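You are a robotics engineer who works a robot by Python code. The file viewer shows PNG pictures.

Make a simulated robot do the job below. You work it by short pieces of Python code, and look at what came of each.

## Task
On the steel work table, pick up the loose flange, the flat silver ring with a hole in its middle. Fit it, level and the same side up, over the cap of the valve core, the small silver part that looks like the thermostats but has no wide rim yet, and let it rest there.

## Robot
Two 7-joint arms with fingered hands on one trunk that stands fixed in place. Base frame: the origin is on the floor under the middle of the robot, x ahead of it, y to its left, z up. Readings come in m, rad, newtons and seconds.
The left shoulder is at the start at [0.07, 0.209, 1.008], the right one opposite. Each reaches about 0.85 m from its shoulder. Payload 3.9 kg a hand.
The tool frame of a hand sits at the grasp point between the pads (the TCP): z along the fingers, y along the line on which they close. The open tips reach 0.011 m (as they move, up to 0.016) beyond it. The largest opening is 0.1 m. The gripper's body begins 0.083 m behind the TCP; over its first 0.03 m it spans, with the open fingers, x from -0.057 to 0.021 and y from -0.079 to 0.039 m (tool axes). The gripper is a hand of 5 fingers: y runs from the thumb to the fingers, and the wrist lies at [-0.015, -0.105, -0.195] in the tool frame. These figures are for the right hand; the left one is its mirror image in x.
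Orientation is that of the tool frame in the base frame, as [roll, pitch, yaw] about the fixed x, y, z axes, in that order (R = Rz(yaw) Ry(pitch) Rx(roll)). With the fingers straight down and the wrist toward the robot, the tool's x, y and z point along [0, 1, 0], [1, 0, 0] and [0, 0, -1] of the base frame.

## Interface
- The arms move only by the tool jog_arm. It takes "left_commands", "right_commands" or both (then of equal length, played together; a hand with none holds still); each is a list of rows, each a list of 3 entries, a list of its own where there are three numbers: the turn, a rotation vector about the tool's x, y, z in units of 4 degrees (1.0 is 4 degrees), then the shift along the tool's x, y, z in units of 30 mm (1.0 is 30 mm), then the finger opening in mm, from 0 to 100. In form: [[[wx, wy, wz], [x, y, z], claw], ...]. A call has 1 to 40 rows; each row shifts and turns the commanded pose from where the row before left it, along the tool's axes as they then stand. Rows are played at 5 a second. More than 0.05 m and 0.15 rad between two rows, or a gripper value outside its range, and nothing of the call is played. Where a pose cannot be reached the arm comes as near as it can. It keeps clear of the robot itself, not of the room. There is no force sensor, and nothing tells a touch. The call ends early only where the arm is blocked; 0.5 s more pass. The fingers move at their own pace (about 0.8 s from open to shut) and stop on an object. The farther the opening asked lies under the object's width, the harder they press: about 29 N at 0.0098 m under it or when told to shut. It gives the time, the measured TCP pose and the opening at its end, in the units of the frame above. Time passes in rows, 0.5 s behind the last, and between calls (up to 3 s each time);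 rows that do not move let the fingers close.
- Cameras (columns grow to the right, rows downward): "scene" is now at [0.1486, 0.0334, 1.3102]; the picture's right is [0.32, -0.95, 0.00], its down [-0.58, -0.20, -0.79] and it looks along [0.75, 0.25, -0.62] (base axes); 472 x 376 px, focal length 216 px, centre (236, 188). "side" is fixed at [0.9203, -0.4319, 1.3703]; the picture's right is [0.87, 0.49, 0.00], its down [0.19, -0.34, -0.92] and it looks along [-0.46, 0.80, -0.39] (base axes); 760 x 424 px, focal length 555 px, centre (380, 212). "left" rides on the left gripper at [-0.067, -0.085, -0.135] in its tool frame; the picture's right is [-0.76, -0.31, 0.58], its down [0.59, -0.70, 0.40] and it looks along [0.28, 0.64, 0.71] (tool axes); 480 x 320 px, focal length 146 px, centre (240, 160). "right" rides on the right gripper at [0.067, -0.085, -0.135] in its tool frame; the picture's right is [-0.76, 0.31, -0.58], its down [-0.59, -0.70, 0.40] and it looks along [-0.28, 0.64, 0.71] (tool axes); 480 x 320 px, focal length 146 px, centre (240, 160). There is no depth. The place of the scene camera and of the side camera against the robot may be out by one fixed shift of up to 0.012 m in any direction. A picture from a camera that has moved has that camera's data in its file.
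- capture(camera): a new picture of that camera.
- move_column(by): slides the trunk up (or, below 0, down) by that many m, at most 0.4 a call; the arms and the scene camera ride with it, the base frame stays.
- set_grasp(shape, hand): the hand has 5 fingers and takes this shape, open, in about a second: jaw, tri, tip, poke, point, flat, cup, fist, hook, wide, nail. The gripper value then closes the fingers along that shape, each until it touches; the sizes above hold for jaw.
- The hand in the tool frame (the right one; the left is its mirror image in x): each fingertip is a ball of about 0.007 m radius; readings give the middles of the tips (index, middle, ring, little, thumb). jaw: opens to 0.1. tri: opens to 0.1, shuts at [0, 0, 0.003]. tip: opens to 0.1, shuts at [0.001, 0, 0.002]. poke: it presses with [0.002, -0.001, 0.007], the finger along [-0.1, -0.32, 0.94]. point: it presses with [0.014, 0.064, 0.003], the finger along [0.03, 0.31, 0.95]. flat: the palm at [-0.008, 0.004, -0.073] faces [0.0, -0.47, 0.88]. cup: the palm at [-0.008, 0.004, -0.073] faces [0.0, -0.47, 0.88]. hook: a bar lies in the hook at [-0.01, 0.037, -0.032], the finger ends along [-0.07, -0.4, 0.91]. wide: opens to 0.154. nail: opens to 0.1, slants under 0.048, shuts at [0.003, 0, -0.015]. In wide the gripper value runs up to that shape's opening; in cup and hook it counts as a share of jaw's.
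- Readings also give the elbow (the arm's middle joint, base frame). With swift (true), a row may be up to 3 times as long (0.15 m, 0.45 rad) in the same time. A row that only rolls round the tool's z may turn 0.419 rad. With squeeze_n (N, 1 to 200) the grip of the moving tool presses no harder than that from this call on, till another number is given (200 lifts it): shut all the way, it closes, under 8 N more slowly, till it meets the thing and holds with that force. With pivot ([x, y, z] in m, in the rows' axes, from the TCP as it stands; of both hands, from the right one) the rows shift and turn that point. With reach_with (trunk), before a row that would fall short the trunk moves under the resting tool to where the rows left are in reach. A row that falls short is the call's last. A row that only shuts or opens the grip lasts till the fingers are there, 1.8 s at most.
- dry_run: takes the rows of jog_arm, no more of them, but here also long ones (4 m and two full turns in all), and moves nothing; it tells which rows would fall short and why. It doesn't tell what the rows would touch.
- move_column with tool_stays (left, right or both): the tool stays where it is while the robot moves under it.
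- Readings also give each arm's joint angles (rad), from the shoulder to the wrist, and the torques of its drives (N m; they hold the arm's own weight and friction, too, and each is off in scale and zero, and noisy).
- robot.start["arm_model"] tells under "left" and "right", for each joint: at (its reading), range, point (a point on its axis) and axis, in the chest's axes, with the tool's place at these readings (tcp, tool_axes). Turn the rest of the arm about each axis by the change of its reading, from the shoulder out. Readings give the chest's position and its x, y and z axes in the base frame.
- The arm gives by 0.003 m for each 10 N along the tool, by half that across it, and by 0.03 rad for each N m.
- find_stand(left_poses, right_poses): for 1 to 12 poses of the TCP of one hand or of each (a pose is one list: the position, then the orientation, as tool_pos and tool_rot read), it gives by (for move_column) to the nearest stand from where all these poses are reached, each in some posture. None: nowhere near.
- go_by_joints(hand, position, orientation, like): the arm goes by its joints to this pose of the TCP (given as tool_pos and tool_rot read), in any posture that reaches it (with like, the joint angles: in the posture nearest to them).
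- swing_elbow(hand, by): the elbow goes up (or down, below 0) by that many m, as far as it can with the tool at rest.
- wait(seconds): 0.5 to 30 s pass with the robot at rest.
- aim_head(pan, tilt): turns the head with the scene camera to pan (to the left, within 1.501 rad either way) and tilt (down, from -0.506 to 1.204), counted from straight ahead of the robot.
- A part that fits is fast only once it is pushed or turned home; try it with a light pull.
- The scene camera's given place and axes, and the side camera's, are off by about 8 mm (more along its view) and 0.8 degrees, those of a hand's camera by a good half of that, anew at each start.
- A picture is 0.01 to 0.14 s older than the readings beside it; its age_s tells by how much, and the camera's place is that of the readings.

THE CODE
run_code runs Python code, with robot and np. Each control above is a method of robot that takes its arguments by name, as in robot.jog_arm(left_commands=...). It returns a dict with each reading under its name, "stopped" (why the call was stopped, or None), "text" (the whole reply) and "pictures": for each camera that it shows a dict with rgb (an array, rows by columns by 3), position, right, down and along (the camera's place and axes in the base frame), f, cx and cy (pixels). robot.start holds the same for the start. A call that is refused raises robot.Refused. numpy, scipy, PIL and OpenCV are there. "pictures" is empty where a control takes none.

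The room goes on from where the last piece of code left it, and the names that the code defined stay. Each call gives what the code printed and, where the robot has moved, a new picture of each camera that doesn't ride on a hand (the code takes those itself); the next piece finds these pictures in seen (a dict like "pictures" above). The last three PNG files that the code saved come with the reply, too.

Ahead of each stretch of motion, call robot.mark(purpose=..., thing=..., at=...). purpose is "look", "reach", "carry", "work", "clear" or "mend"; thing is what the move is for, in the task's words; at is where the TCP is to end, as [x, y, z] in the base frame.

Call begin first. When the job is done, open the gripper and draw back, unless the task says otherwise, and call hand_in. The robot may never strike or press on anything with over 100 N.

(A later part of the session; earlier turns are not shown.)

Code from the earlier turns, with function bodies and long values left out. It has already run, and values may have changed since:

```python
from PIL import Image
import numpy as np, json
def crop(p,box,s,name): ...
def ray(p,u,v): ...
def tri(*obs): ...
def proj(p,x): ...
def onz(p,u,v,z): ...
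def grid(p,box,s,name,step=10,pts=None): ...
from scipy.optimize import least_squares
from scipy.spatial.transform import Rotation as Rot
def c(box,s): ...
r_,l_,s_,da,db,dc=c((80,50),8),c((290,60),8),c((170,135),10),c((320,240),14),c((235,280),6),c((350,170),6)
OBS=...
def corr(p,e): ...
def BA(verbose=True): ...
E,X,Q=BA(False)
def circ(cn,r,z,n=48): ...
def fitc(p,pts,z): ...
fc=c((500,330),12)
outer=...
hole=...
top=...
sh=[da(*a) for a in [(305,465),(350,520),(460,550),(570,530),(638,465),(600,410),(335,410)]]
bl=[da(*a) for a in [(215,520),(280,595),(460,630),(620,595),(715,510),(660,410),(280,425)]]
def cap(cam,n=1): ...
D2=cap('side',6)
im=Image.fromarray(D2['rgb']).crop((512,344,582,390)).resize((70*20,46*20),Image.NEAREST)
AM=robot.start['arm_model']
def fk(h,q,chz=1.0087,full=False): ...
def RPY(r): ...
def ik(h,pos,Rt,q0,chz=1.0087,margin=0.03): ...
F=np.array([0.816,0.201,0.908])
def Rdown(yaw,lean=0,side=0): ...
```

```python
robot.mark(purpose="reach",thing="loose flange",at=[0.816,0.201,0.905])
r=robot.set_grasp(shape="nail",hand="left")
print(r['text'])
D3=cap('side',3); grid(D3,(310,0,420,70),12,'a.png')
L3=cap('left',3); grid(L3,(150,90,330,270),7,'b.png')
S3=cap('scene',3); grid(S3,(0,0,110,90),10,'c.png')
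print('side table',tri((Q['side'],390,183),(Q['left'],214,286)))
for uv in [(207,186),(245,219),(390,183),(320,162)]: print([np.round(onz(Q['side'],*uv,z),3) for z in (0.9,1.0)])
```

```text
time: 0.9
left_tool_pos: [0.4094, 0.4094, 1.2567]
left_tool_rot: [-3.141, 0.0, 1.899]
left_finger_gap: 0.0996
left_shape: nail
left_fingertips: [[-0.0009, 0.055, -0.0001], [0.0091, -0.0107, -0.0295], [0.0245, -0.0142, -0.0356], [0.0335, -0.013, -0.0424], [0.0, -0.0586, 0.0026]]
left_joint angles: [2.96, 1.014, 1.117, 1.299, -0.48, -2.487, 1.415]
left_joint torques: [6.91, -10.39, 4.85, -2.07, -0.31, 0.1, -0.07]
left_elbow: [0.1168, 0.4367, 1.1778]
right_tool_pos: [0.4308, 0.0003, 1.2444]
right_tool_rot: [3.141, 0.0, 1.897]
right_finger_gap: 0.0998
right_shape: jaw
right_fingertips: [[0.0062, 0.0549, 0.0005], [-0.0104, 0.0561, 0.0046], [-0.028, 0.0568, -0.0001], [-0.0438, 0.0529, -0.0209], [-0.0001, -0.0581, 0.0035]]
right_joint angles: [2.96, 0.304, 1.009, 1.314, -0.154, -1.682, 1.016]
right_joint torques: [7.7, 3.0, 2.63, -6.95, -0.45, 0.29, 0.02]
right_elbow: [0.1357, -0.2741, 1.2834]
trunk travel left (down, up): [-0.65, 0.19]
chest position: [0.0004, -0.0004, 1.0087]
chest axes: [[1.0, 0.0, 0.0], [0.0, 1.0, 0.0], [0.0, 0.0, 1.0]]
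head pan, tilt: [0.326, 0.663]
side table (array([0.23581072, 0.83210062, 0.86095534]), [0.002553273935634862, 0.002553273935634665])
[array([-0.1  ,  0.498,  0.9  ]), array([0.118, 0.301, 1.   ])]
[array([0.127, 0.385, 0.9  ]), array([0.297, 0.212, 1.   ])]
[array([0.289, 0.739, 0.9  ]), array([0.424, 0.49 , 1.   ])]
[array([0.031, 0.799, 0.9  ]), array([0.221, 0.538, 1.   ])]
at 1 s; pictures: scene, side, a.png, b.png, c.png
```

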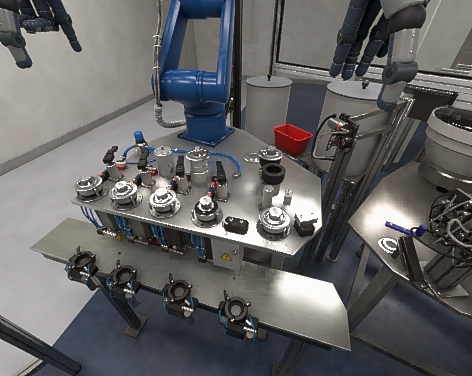

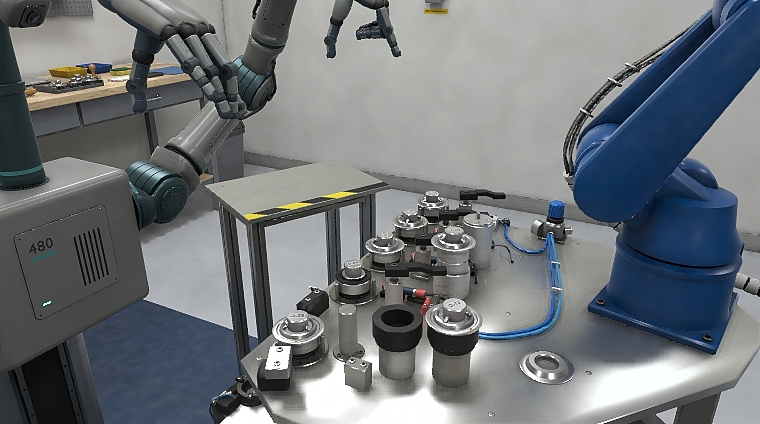

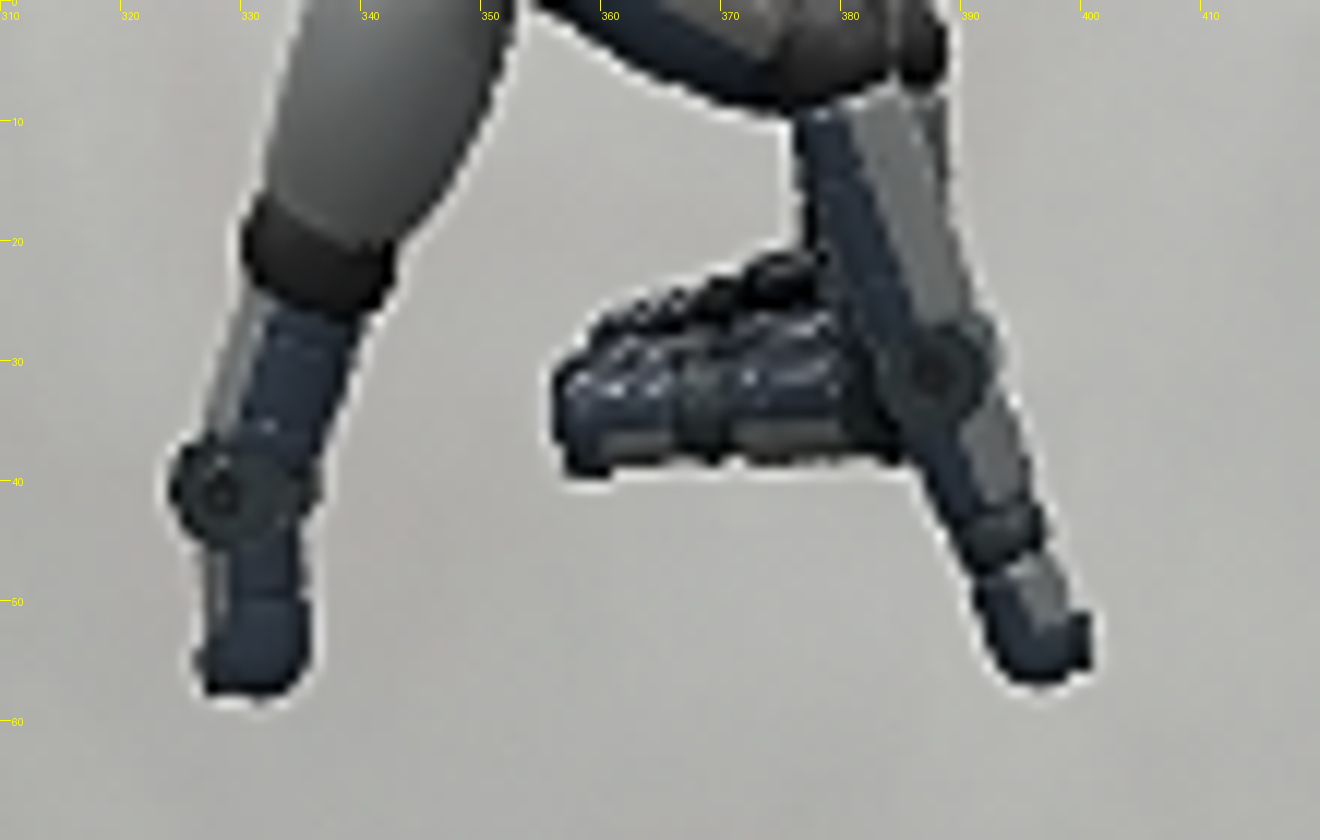

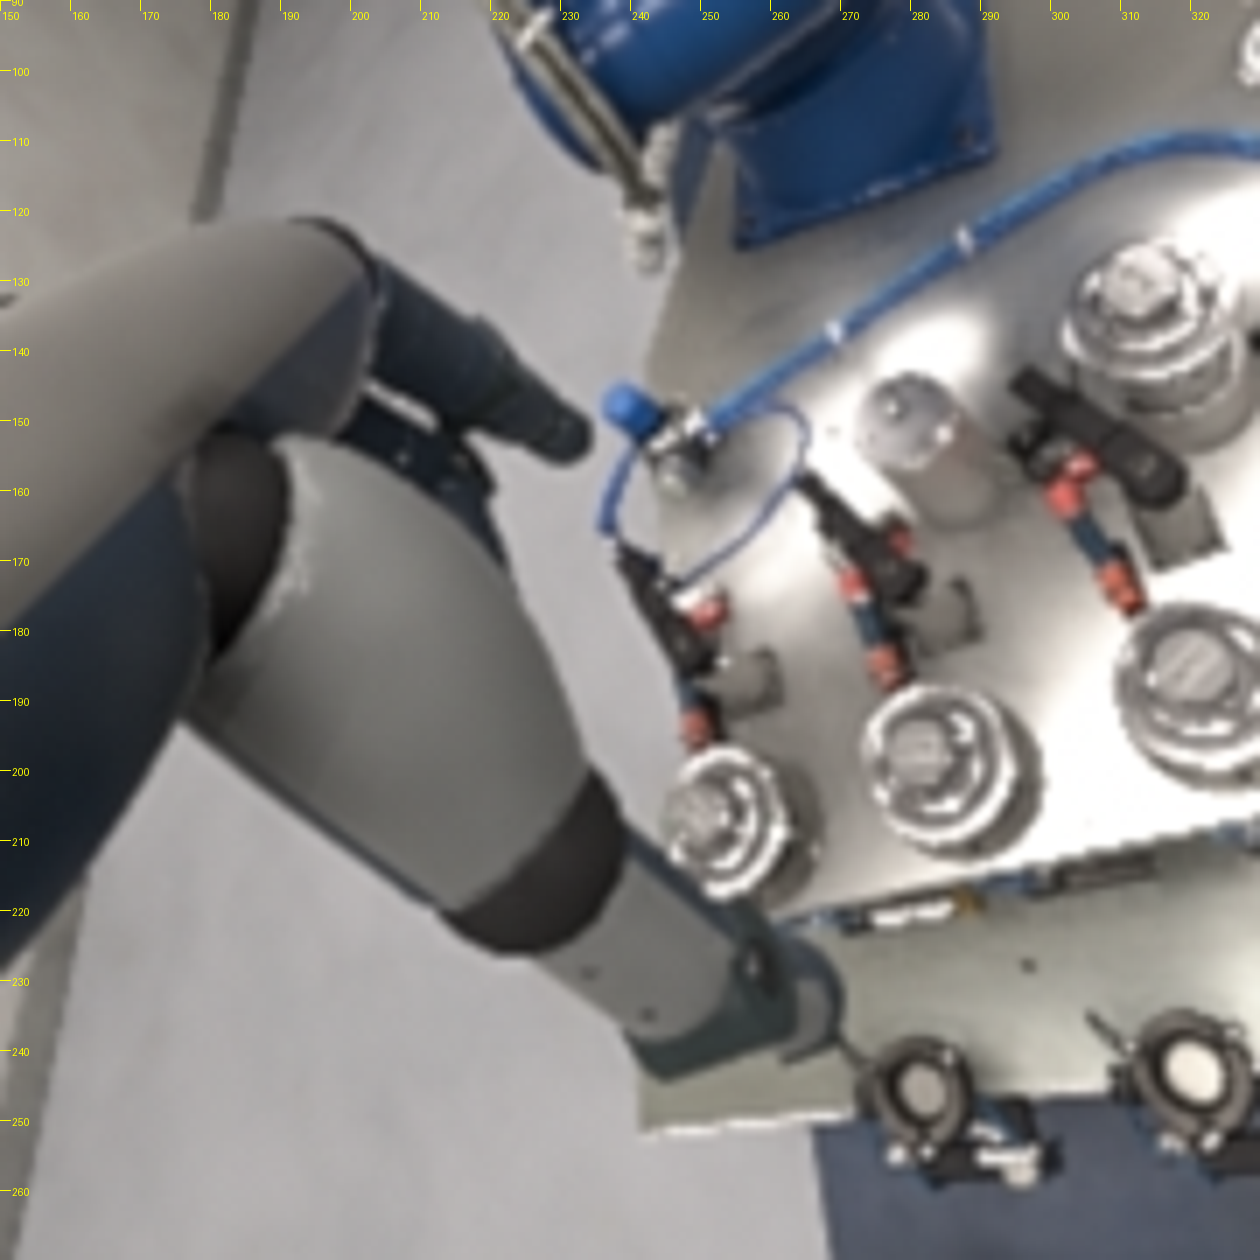

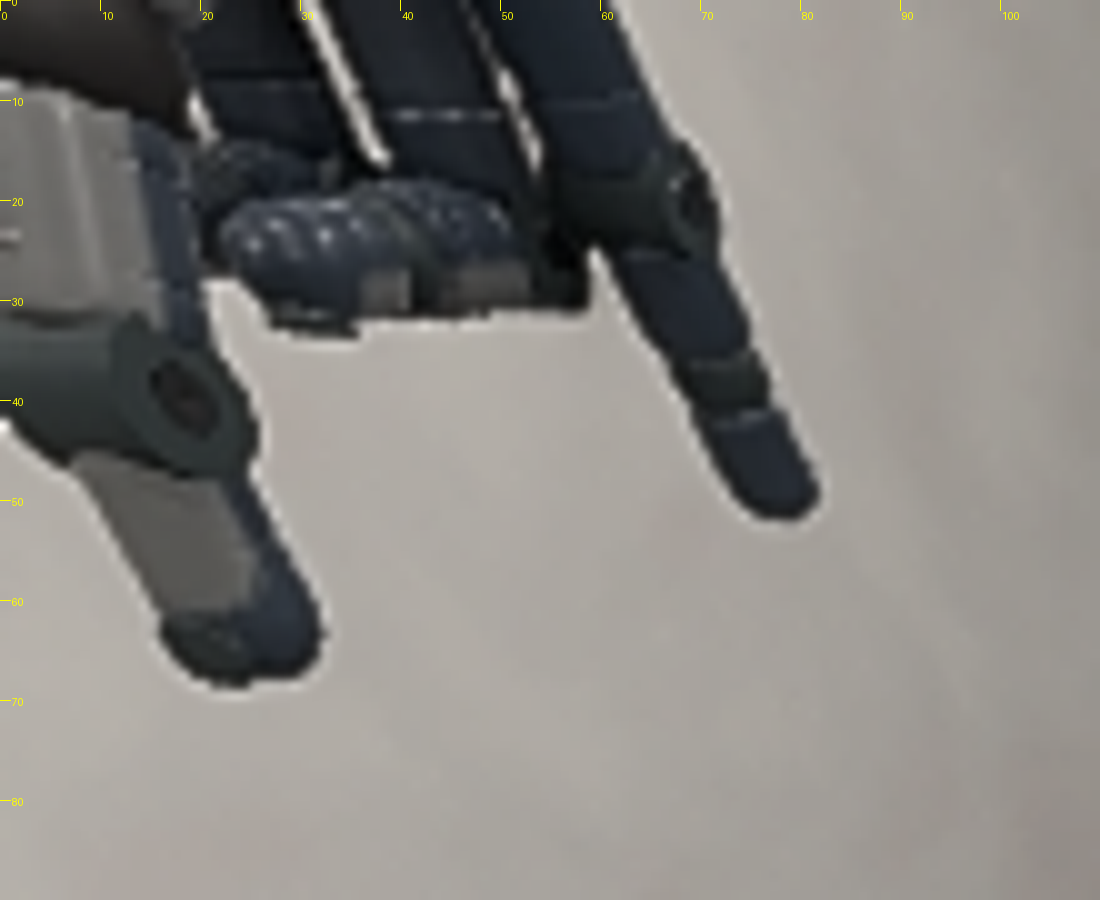

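```python
print('blue shoulder near plate',tri((Q['scene'],226,88),(Q['side'],622,172),(Q['left'],283,66)))
print('blue shoulder near plate',tri((Q['scene'],226,88),(Q['side'],622,172)))
print('blue left edge',[np.round(ray(Q['side'],573,185)[0]+ray(Q['side'],573,185)[1]*t,3) for t in (0.8,0.85,0.9)])
state=r
def pose(s,h='left'): return np.array(s[h+'_tool_pos']),RPY(s[h+'_tool_rot'])
def rows_from(p0,R0,path):
    rows=[];p,R=p0,R0
    for p1,R1,g in path:
        w=Rot.from_matrix(R.T@R1).as_rotvec(); t=R.T@(p1-p)
        rows.append([(w/np.radians(4)).tolist(),(t/0.03).tolist(),float(g)]); p,R=p1,R1
    return rows
def Rg(yaw,phi,lean=0):
    # yaw of the level frame; phi about the closing line (wrist toward +x of the tool); lean about level x
    return RPY([np.pi,0,yaw])@Rot.from_euler('x',-lean).as_matrix()@Rot.from_euler('y',-phi).as_matrix()
Rt=Rg(np.radians(123),np.radians(17))
print(Rt, Rt@np.array([0.015,-0.105,-0.185]), Rt@np.array([-0.067,-0.085,-0.125]))
from scipy.interpolate import CubicSpline
def smooth(n): 
    s=np.arange(1,n+1)/n; return 0.5*s+0.5*(3*s**2-2*s**3) if False else (3*s**2-2*s**3)
def bez(Ps,s):
    Ps=[np.array(x,float) for x in Ps]
    while len(Ps)>1: Ps=[a*(1-s)+b*s for a,b in zip(Ps[:-1],Ps[1:])]
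    return Ps[0]
def mkpath(Ps,R0,R1,g0,g1,n):
    w=Rot.from_matrix(R0.T@R1).as_rotvec()
    return [(bez(Ps,s),R0@Rot.from_rotvec(w*s).as_matrix(),g0+(g1-g0)*s) for s in smooth(n)]
p0,R0=pose(state)
path=mkpath([p0,[0.66,0.24,1.15],[0.80,0.205,0.98]],R0,Rt,100,60,22)
rows=rows_from(p0,R0,path)
print(robot.dry_run(left_commands=rows)['text'])
for ph in (10,14,17,20):
  for yw in (112,118,124,130):
    R1=Rg(np.radians(yw),np.radians(ph)); pt=np.array([0.816,0.201,0.907])+R1@np.array([0,0,0.012])
    w=pt+R1@np.array([0.015,-0.105,-0.195])
    print(ph,yw,np.round(w,3),[round(np.linalg.norm(w-[0.07,0.2087,z]),4) for z in (1.0087,1.09)])
```

```text
blue shoulder near plate (array([0.84964514, 0.32423208, 1.12048522]), [0.010589988431361346, 0.019781755560064288, 0.01849590654019121])
blue shoulder near plate (array([0.85485386, 0.31819235, 1.12947889]), [0.012086032610044286, 0.012086032610044442])
blue left edge [array([0.798, 0.322, 1.113]), array([0.791, 0.369, 1.097]), array([0.783, 0.416, 1.081])]
[[-5.20840899e-01  8.38670568e-01  1.59237043e-01]
 [ 8.02024653e-01  5.44639035e-01 -2.45203544e-01]
 [-2.92371705e-01  1.22464680e-16 -9.56304756e-01]] [-0.12533188  0.00020593  0.1725308 ] [-0.05629529 -0.06937953  0.139127  ]
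every row is in reach
left fingertips at the last pose, as now bent (base frame): [[0.848, 0.233, 0.981], [0.782, 0.212, 1.007], [0.77, 0.223, 1.008], [0.765, 0.234, 1.012], [0.753, 0.171, 0.978]]
10 112 [0.701 0.205 1.085] [np.float64(0.6358), np.float64(0.6312)]
10 118 [0.701 0.193 1.085] [np.float64(0.6362), np.float64(0.6317)]
10 124 [0.703 0.181 1.085] [np.float64(0.6381), np.float64(0.6336)]
10 130 [0.706 0.169 1.085] [np.float64(0.6414), np.float64(0.6369)]
14 112 [0.697 0.216 1.081] [np.float64(0.6308), np.float64(0.6267)]
14 118 [0.696 0.204 1.081] [np.float64(0.6298), np.float64(0.6258)]
14 124 [0.696 0.191 1.081] [np.float64(0.6305), np.float64(0.6264)]
14 130 [0.698 0.179 1.081] [np.float64(0.6326), np.float64(0.6285)]
17 112 [0.693 0.225 1.078] [np.float64(0.6272), np.float64(0.6236)]
17 118 [0.691 0.212 1.078] [np.float64(0.6253), np.float64(0.6216)]
17 124 [0.691 0.199 1.078] [np.float64(0.6249), np.float64(0.6212)]
17 130 [0.692 0.185 1.078] [np.float64(0.6262), np.float64(0.6225)]
20 112 [0.69  0.233 1.074] [np.float64(0.6238), np.float64(0.6206)]
20 118 [0.687 0.219 1.074] [np.float64(0.6208), np.float64(0.6176)]
20 124 [0.686 0.206 1.074] [np.float64(0.6195), np.float64(0.6163)]
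20 130 [0.686 0.192 1.074] [np.float64(0.6199), np.float64(0.6167)]
at 1 s; pictures: scene, side
```

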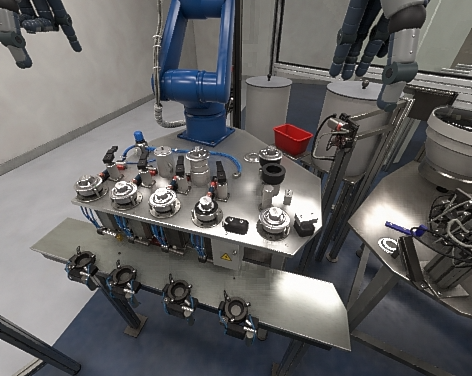

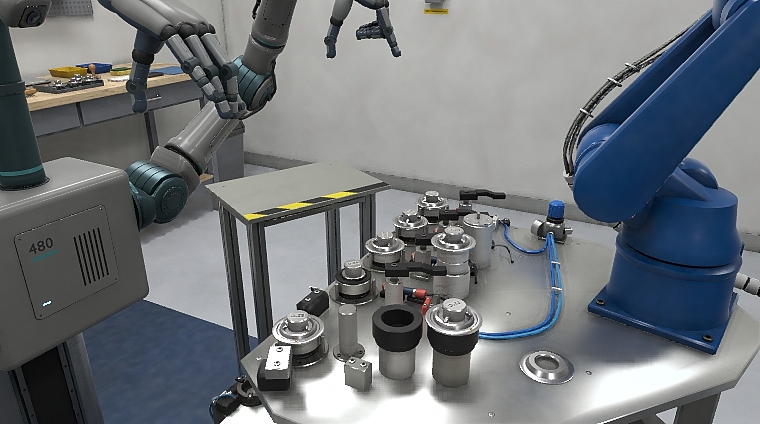

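```python
import cv2
def bluemask(p):
    a=p['rgb'].astype(int); m=(a[...,2]>a[...,0]*1.55+6)&(a[...,2]>a[...,1]*1.15)
    return cv2.morphologyEx(m.astype(np.uint8),cv2.MORPH_CLOSE,np.ones((5,5),np.uint8))
g=np.stack(np.meshgrid(np.arange(0.6,1.1,0.005),np.arange(0.1,0.7,0.005),np.arange(0.93,1.4,0.01),indexing='ij'),-1).reshape(-1,3)
keep=np.ones(len(g),bool); nv=np.zeros(len(g))
for k in Q:
    p=Q[k]; m=bluemask(p); d=g-p['position']; z=d@p['along']
    u=(p['cx']+p['f']*(d@p['right'])/z).astype(int); v=(p['cy']+p['f']*(d@p['down'])/z).astype(int)
    ins=(z>0)&(u>=0)&(u<m.shape[1])&(v>=0)&(v<m.shape[0]); ok=np.ones(len(g),bool); ok[ins]=m[v[ins],u[ins]]>0
    keep&=ok; nv+=ins
BL=g[keep&(nv>=3)]
for z in np.arange(0.95,1.3,0.03):
    b=BL[np.abs(BL[:,2]-z)<0.004]
    if len(b): 
        dd=np.linalg.norm(b[:,:2]-[0.76,0.25],axis=1); print(round(z,2),'minx',b[b[:,0].argmin()].round(3),'miny',b[b[:,1].argmin()].round(3),'nearest',b[dd.argmin()].round(3),dd.min().round(3))
def handpts():
    P_=[[x,y,z] for x in (-0.024,0.058) for y,z in ((0.05,-0.03),(0.04,-0.09),(0.04,-0.113),(-0.079,-0.113),(-0.02,-0.16),(-0.08,-0.2))]
    return np.array(P_+[[0,0.062,0.0],[0,-0.068,0],[-0.067,-0.085,-0.135]])
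from scipy.spatial import cKDTree
T=cKDTree(BL)
for p1,R1,g_ in path[8::2]+[(np.array([0.818,0.198,0.897]),Rt,60)]:
    print(p1.round(3),T.query(p1+handpts()@R1.T)[0].min().round(3))
```

```text
0.95 minx [0.715 0.6   0.95 ] miny [0.9   0.345 0.95 ] nearest [0.855 0.355 0.95 ] 0.142
0.98 minx [0.72  0.595 0.98 ] miny [0.895 0.34  0.98 ] nearest [0.775 0.36  0.98 ] 0.111
1.01 minx [0.765 0.355 1.01 ] miny [0.775 0.35  1.01 ] nearest [0.775 0.35  1.01 ] 0.101
1.04 minx [0.76  0.375 1.04 ] miny [0.885 0.34  1.04 ] nearest [0.765 0.37  1.04 ] 0.12
1.07 minx [0.765 0.355 1.07 ] miny [0.845 0.325 1.07 ] nearest [0.78  0.335 1.07 ] 0.087
1.1 minx [0.775 0.445 1.1  ] miny [0.81  0.305 1.1  ] nearest [0.81  0.305 1.1  ] 0.074
1.13 minx [0.77 0.49 1.13] miny [0.805 0.305 1.13 ] nearest [0.805 0.305 1.13 ] 0.071
1.16 minx [0.785 0.4   1.16 ] miny [0.805 0.31  1.16 ] nearest [0.805 0.31  1.16 ] 0.075
1.19 minx [0.805 0.315 1.19 ] miny [0.805 0.315 1.19 ] nearest [0.805 0.315 1.19 ] 0.079
1.22 minx [0.83 0.49 1.22] miny [0.84 0.32 1.22] nearest [0.835 0.325 1.22 ] 0.106
1.25 minx [0.85 0.32 1.25] miny [0.85 0.32 1.25] nearest [0.85 0.32 1.25] 0.114
1.28 minx [0.87  0.325 1.28 ] miny [0.875 0.305 1.28 ] nearest [0.875 0.305 1.28 ] 0.127
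[0.578 0.304 1.17 ] 0.159
[0.632 0.274 1.134] 0.111
[0.683 0.248 1.096] 0.075
[0.727 0.229 1.058] 0.044
[0.761 0.217 1.024] 0.047
[0.786 0.209 0.997] 0.035
[0.798 0.205 0.982] 0.034
[0.818 0.198 0.897] 0.064
at 1 s; pictures: none, as the robot has not moved
```

```python
robot.mark(purpose="reach",thing="loose flange",at=[0.808,0.197,0.955])
state=robot.move_column(by=0.08)
p0,R0=pose(state); print(p0,state['chest position'])
Rt=Rg(np.radians(122),np.radians(18))
path=mkpath([p0,[0.60,0.22,1.17],[0.77,0.19,1.05],[0.808,0.197,0.955]],R0,Rt,100,60,24)
print([T.query(p1+handpts()@R1.T)[0].min().round(3) for p1,R1,_ in path])
print([ (np.linalg.norm((p1+R1@[0,-0.05,0.01])[:2]-[0.71,0.125]).round(3),p1[2].round(3)) for p1,R1,_ in path[12:]])
rows=rows_from(p0,R0,path)
d=robot.dry_run(left_commands=rows); print(d['text'])
if 'every row is in reach' in d['text']:
    state=robot.jog_arm(left_commands=rows); print(state['text'])
    D4=cap('side',3); L4=cap('left',3)
    grid(D4,(460,240,620,400),8,'a.png'); grid(L4,(0,0,480,320),3,'b.png',20); grid(L4,(190,120,330,250),9,'c.png')
```

```text
[0.4102 0.4097 1.3369] [0.0008, -0.0001, 1.0868]
[np.float64(0.358), np.float64(0.348), np.float64(0.331), np.float64(0.309), np.float64(0.283), np.float64(0.255), np.float64(0.225), np.float64(0.194), np.float64(0.163), np.float64(0.136), np.float64(0.111), np.float64(0.094), np.float64(0.086), np.float64(0.067), np.float64(0.059), np.float64(0.053), np.float64(0.046), np.float64(0.038), np.float64(0.036), np.float64(0.04), np.float64(0.044), np.float64(0.047), np.float64(0.048), np.float64(0.049)]
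[(np.float64(0.094), np.float64(1.096)), (np.float64(0.073), np.float64(1.074)), (np.float64(0.058), np.float64(1.053)), (np.float64(0.05), np.float64(1.034)), (np.float64(0.05), np.float64(1.017)), (np.float64(0.053), np.float64(1.001)), (np.float64(0.058), np.float64(0.988)), (np.float64(0.063), np.float64(0.977)), (np.float64(0.067), np.float64(0.967)), (np.float64(0.069), np.float64(0.961)), (np.float64(0.071), np.float64(0.956)), (np.float64(0.072), np.float64(0.955))]
every row is in reach
left fingertips at the last pose, as now bent (base frame): [[0.855, 0.224, 0.956], [0.788, 0.205, 0.983], [0.775, 0.217, 0.987], [0.77, 0.226, 0.991], [0.759, 0.164, 0.953]]
time: 7.7
left_tool_pos: [0.8089, 0.196, 0.9559]
left_tool_rot: [3.141, 0.312, 2.121]
left_finger_gap: 0.0671
left_shape: nail
left_fingertips: [[-0.0014, 0.0277, -0.0035], [0.008, -0.0117, -0.0342], [0.0235, -0.017, -0.0415], [0.033, -0.0157, -0.0504], [-0.0001, -0.0295, 0.0]]
left_joint angles: [1.77, 0.319, 1.213, 0.646, -1.292, -1.087, 1.365]
left_joint torques: [22.12, 0.03, 4.56, -2.75, -0.35, 0.4, -0.06]
left_elbow: [0.3506, 0.2737, 1.1335]
right_tool_pos: [0.4321, -0.0003, 1.3243]
right_tool_rot: [3.141, 0.0, 1.897]
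right_finger_gap: 0.0998
right_shape: jaw
right_fingertips: [[0.0062, 0.0549, 0.0005], [-0.0104, 0.0561, 0.0046], [-0.028, 0.0568, -0.0001], [-0.0438, 0.0529, -0.0209], [-0.0001, -0.0581, 0.0035]]
right_joint angles: [2.96, 0.304, 1.009, 1.314, -0.154, -1.682, 1.016]
right_joint torques: [7.73, 3.19, 2.7, -7.0, -0.43, 0.27, 0.02]
right_elbow: [0.133, -0.2692, 1.3623]
left joints allow a turn about the tool's z of: [0.873, -0.175]
trunk travel left (down, up): [-0.73, 0.11]
chest position: [0.0, 0.0002, 1.088]
chest axes: [[1.0, 0.0, 0.0], [0.0, 1.0, 0.0], [0.0, 0.0, 1.0]]
head pan, tilt: [0.326, 0.663]
at 8 s; pictures: scene, side, a.png, b.png, c.png
```

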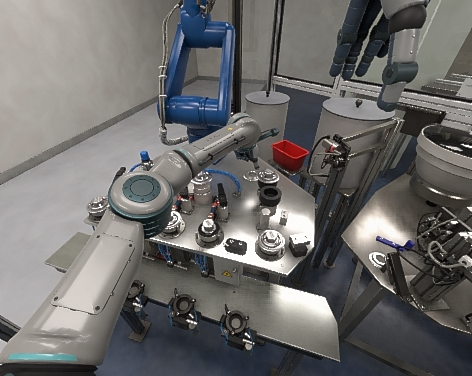

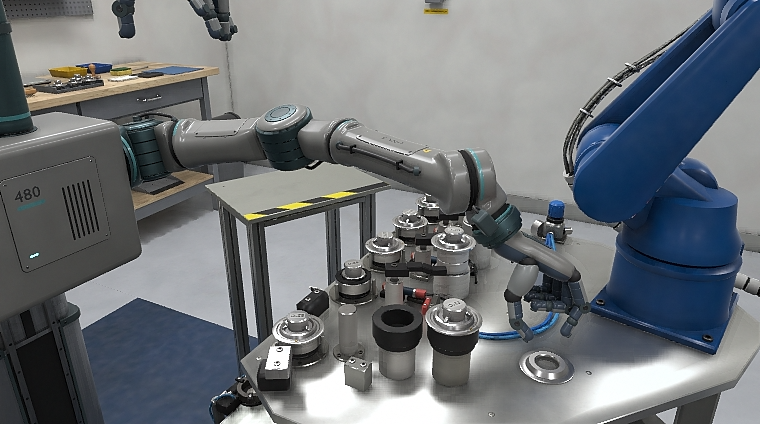

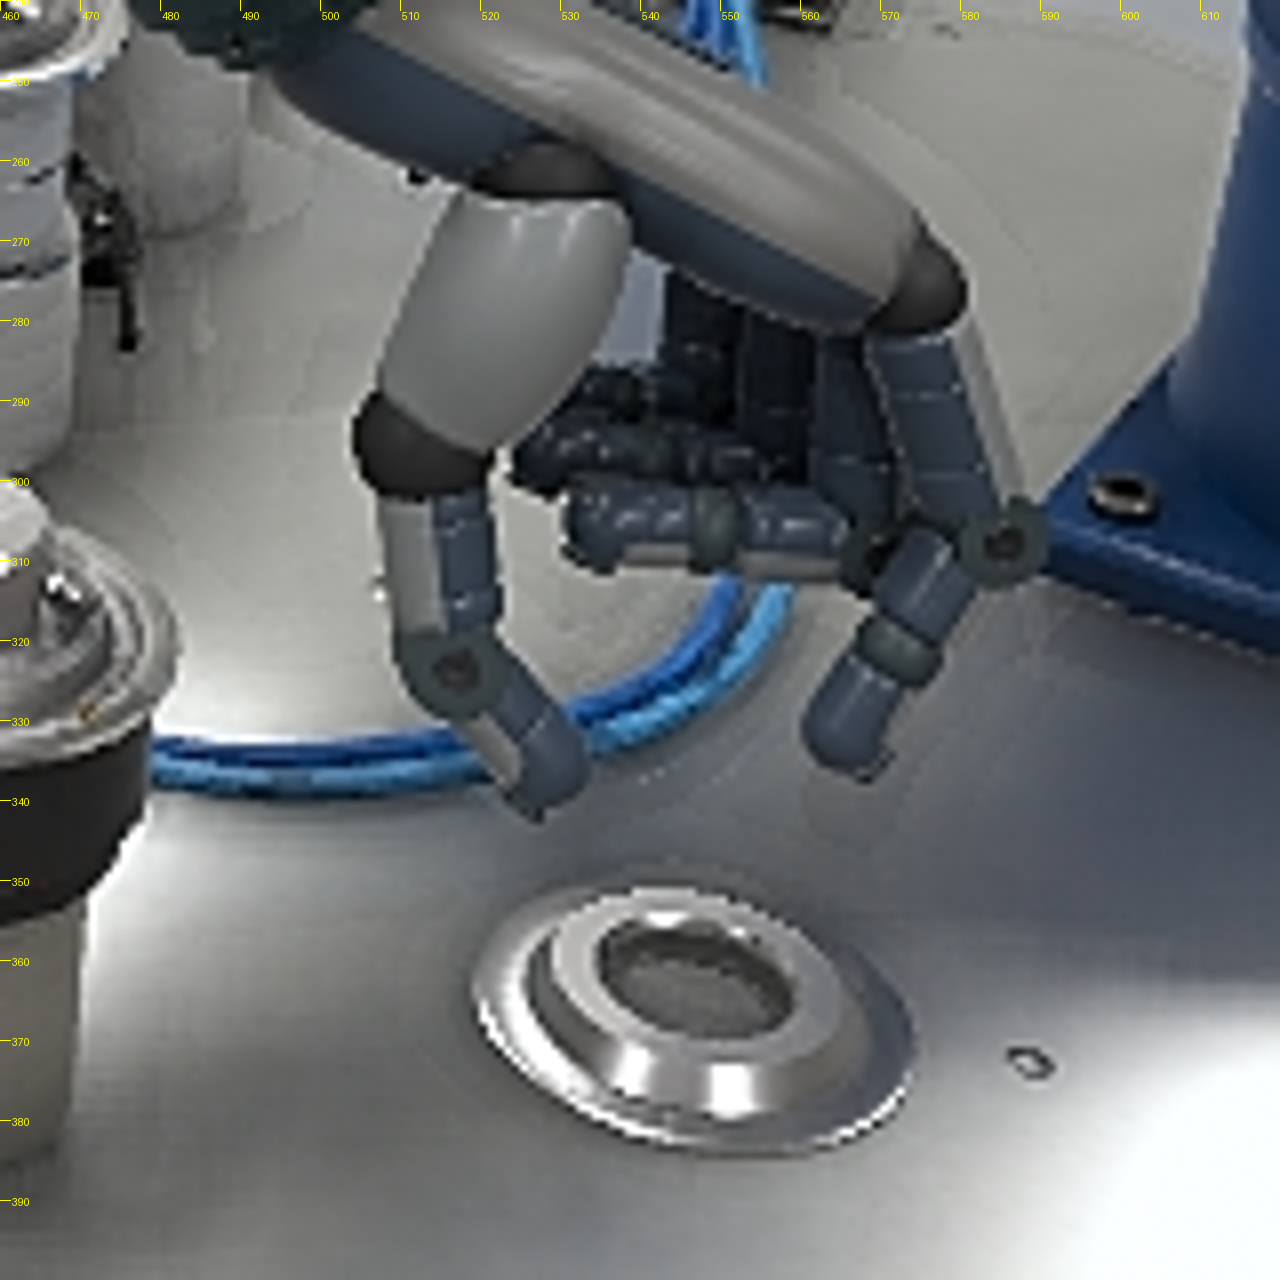

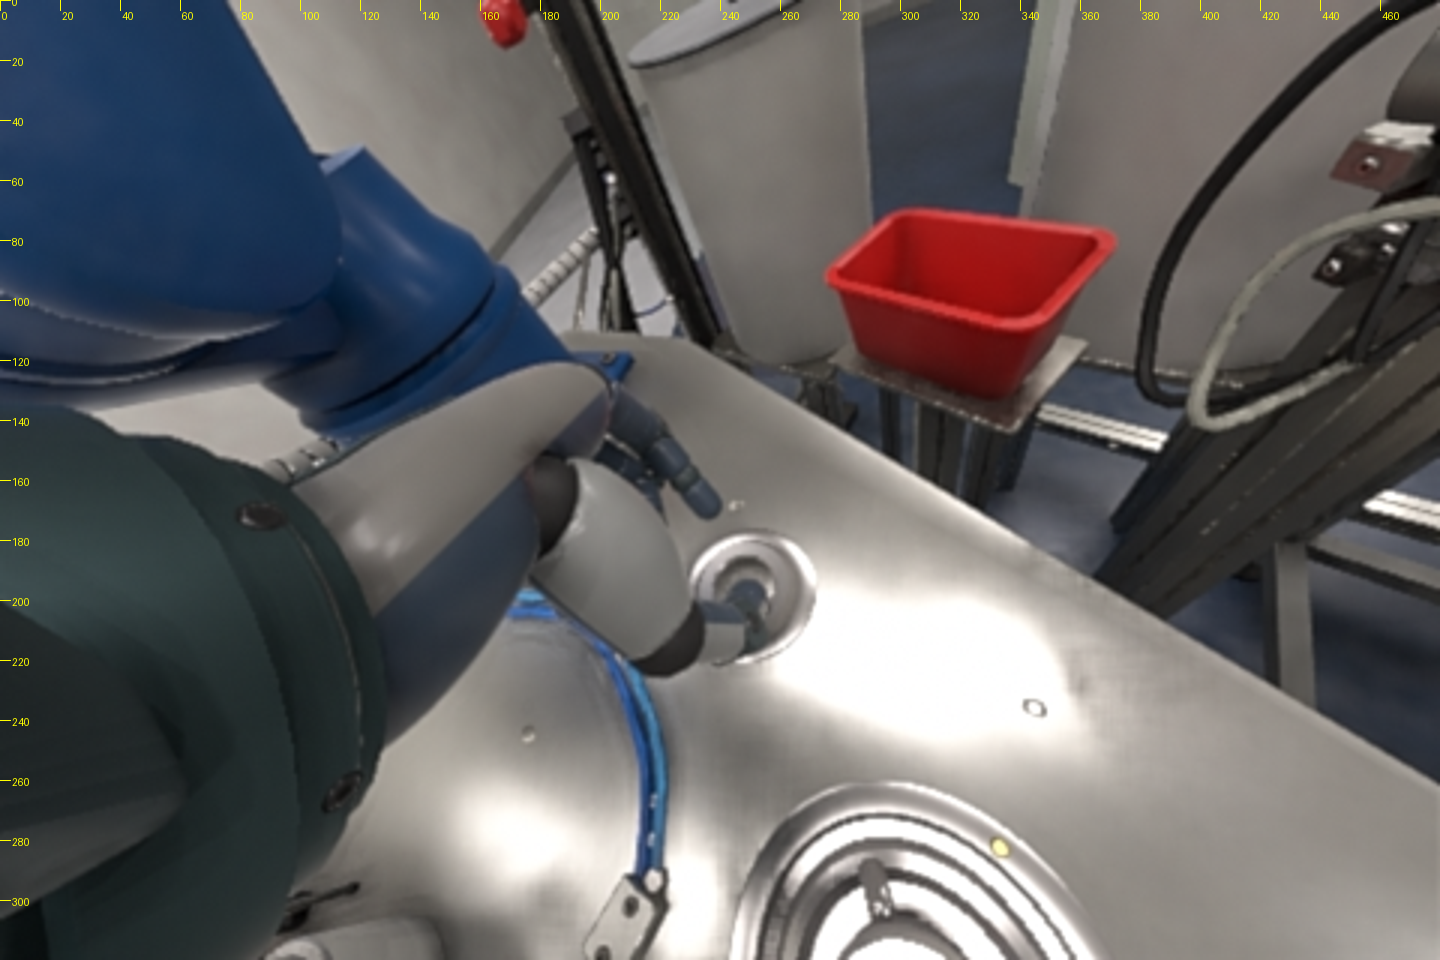

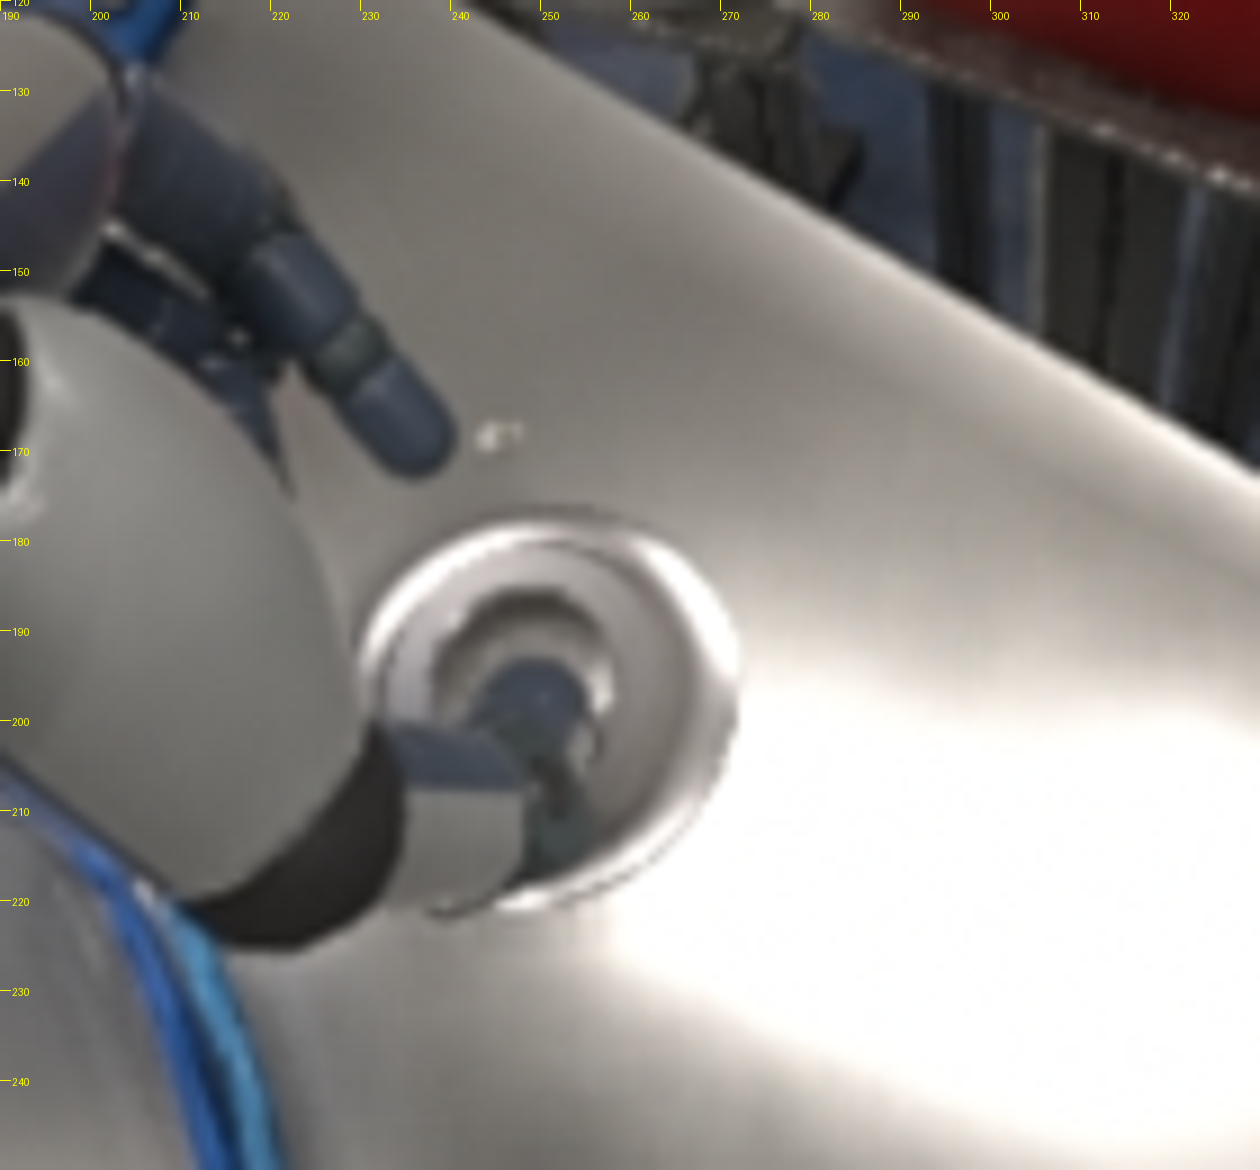

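```python
r=robot.capture(camera='side'); print(r['text'])
D4=cap('side',5); L4=cap('left',5); S4=cap('scene',3)
p1,R1=pose(state); tips=np.array(state['left_fingertips']); W=p1+tips@R1.T
Qs=corr(D4,E['side']); Ql=corr(L4,E['left'])
print([proj(Qs,w).round(1) for w in W]); print([proj(Ql,w).round(1) for w in W]); print([proj(L4,w).round(1) for w in W])
grid(D4,(510,315,580,350),22,'a.png',5,pts=[proj(Qs,w) for w in W])
grid(L4,(220,150,280,230),16,'b.png',5,pts=[proj(Ql,w) for w in W]+[proj(Ql,w) for w in circ(X['fl'],0.035,0.901)]+[proj(Ql,w) for w in circ(X['fl'],0.0164,0.9083)])
grid(L4,(150,220,380,320),6,'c.png')
```

```text
taken
[array([566.5, 328.7]), array([533.8, 303.9]), array([526.1, 295.6]), array([525.1, 287.3]), array([521.7, 332.1])]
[array([236.3, 167.3]), array([222.1, 190.8]), array([206.5, 202.3]), array([192.1, 204.4]), array([253.2, 209. ])]
[array([234.5, 167.8]), array([219.3, 192.5]), array([203.2, 204.2]), array([188.3, 206.4]), array([251.3, 210.9])]
at 8 s; pictures: a.png, b.png, c.png
```

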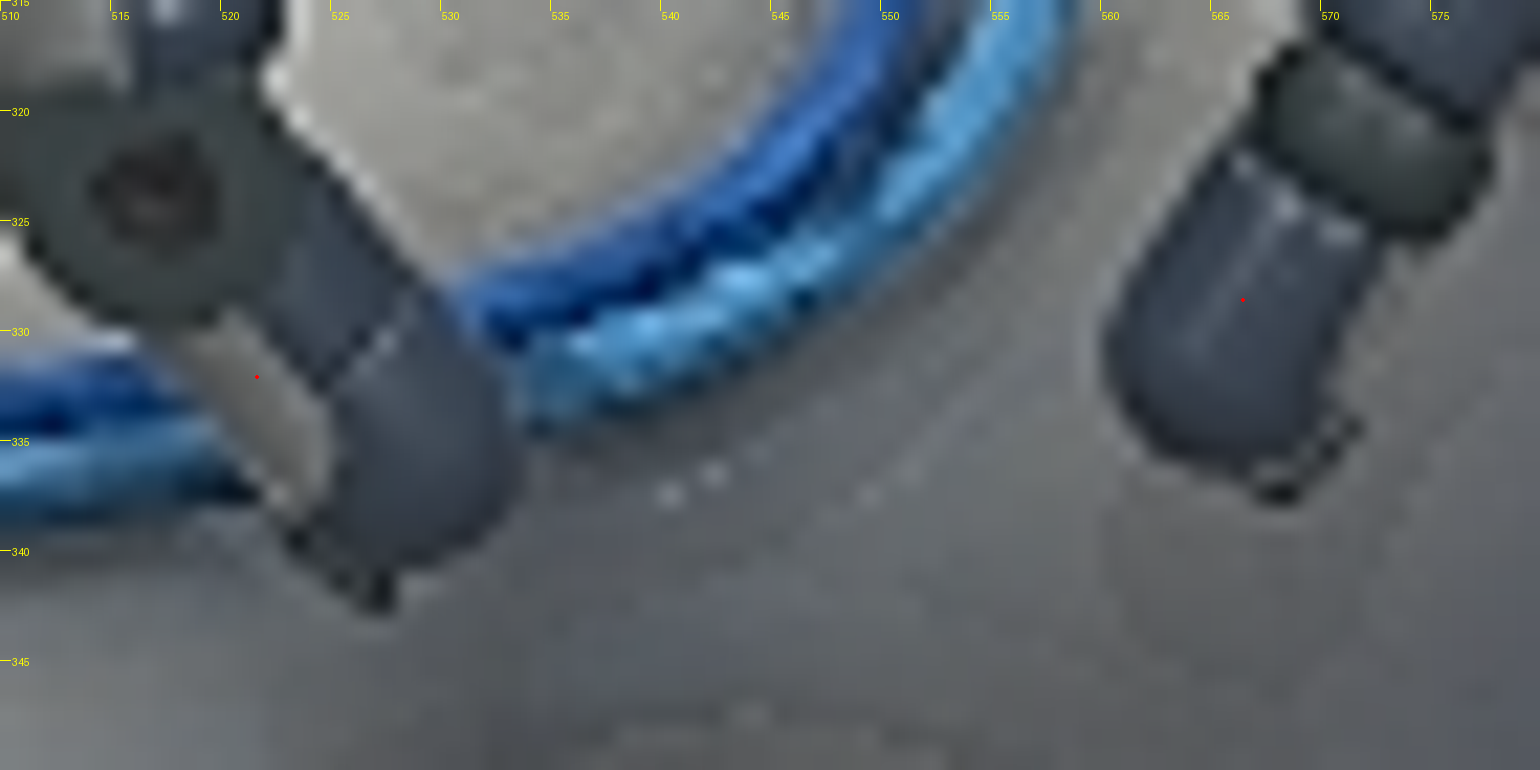

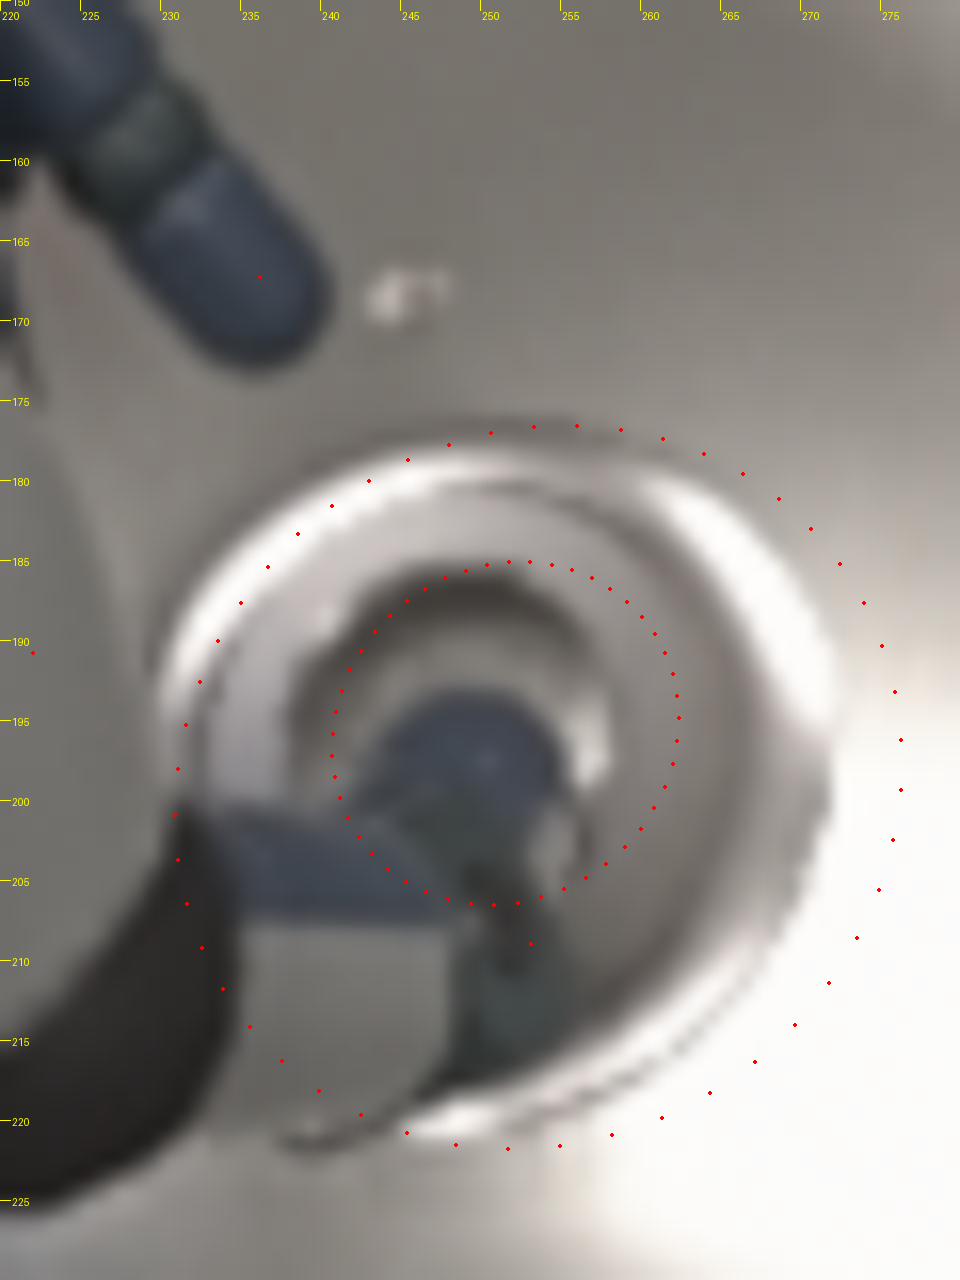

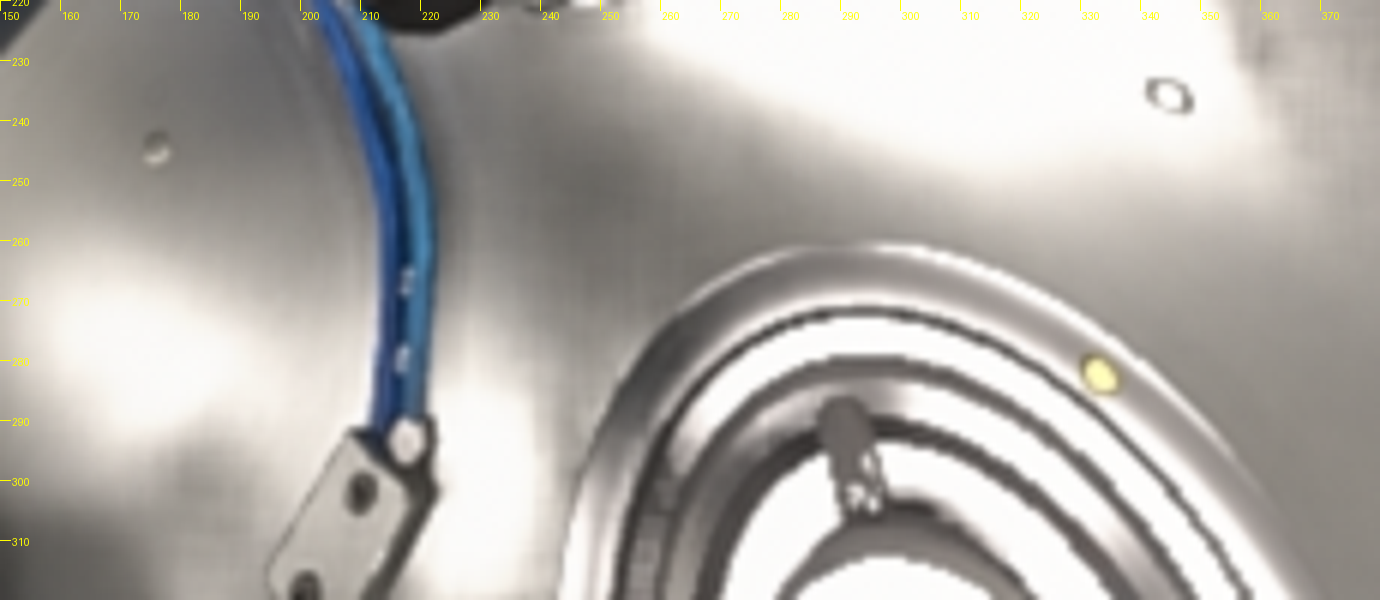

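```python
state=robot.wait(seconds=0.5)
for k in ('left_tool_pos','left_tool_rot','left_finger_gap','left_fingertips','left_joint angles','left_joint torques'): print(k,state[k])
p1,R1=pose(state); tips=np.array(state['left_fingertips']); W=p1+tips@R1.T
D4=cap('side',5); L4=cap('left',5)
Qs=corr(D4,E['side']); Ql=corr(L4,E['left'])
print([proj(Qs,w).round(1) for w in W]); print([proj(Ql,w).round(1) for w in W]); print([proj(L4,w).round(1) for w in W])
grid(D4,(510,315,580,350),22,'a.png',5,pts=[proj(Qs,w) for w in W])
grid(D4,(480,280,620,424),9,'b.png',10)
```

```text
left_tool_pos [0.8089, 0.1963, 0.9561]
left_tool_rot [3.141, 0.312, 2.123]
left_finger_gap 0.0019
left_fingertips [[-0.0026, 0.0153, -0.0088], [0.0079, -0.0147, -0.0388], [0.0229, -0.0172, -0.0463], [0.0331, -0.0161, -0.0534], [-0.0017, -0.017, -0.0038]]
left_joint angles [1.77, 0.319, 1.213, 0.648, -1.292, -1.089, 1.365]
left_joint torques [21.31, -0.57, 4.48, -3.33, -0.35, 0.42, -0.04]
[array([557.3, 324.8]), array([531.5, 300.2]), array([526.2, 291.9]), array([524.8, 284.9]), array([531.9, 329.1])]
[array([237.2, 172.6]), array([219.5, 192.2]), array([203. , 201.1]), array([189.3, 204.3]), array([248.2, 197.1])]
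[array([235.4, 173.4]), array([216.6, 194. ]), array([199.5, 203.2]), array([185.4, 206.4]), array([246.3, 198.7])]
at 9 s; pictures: scene, side, a.png, b.png
```

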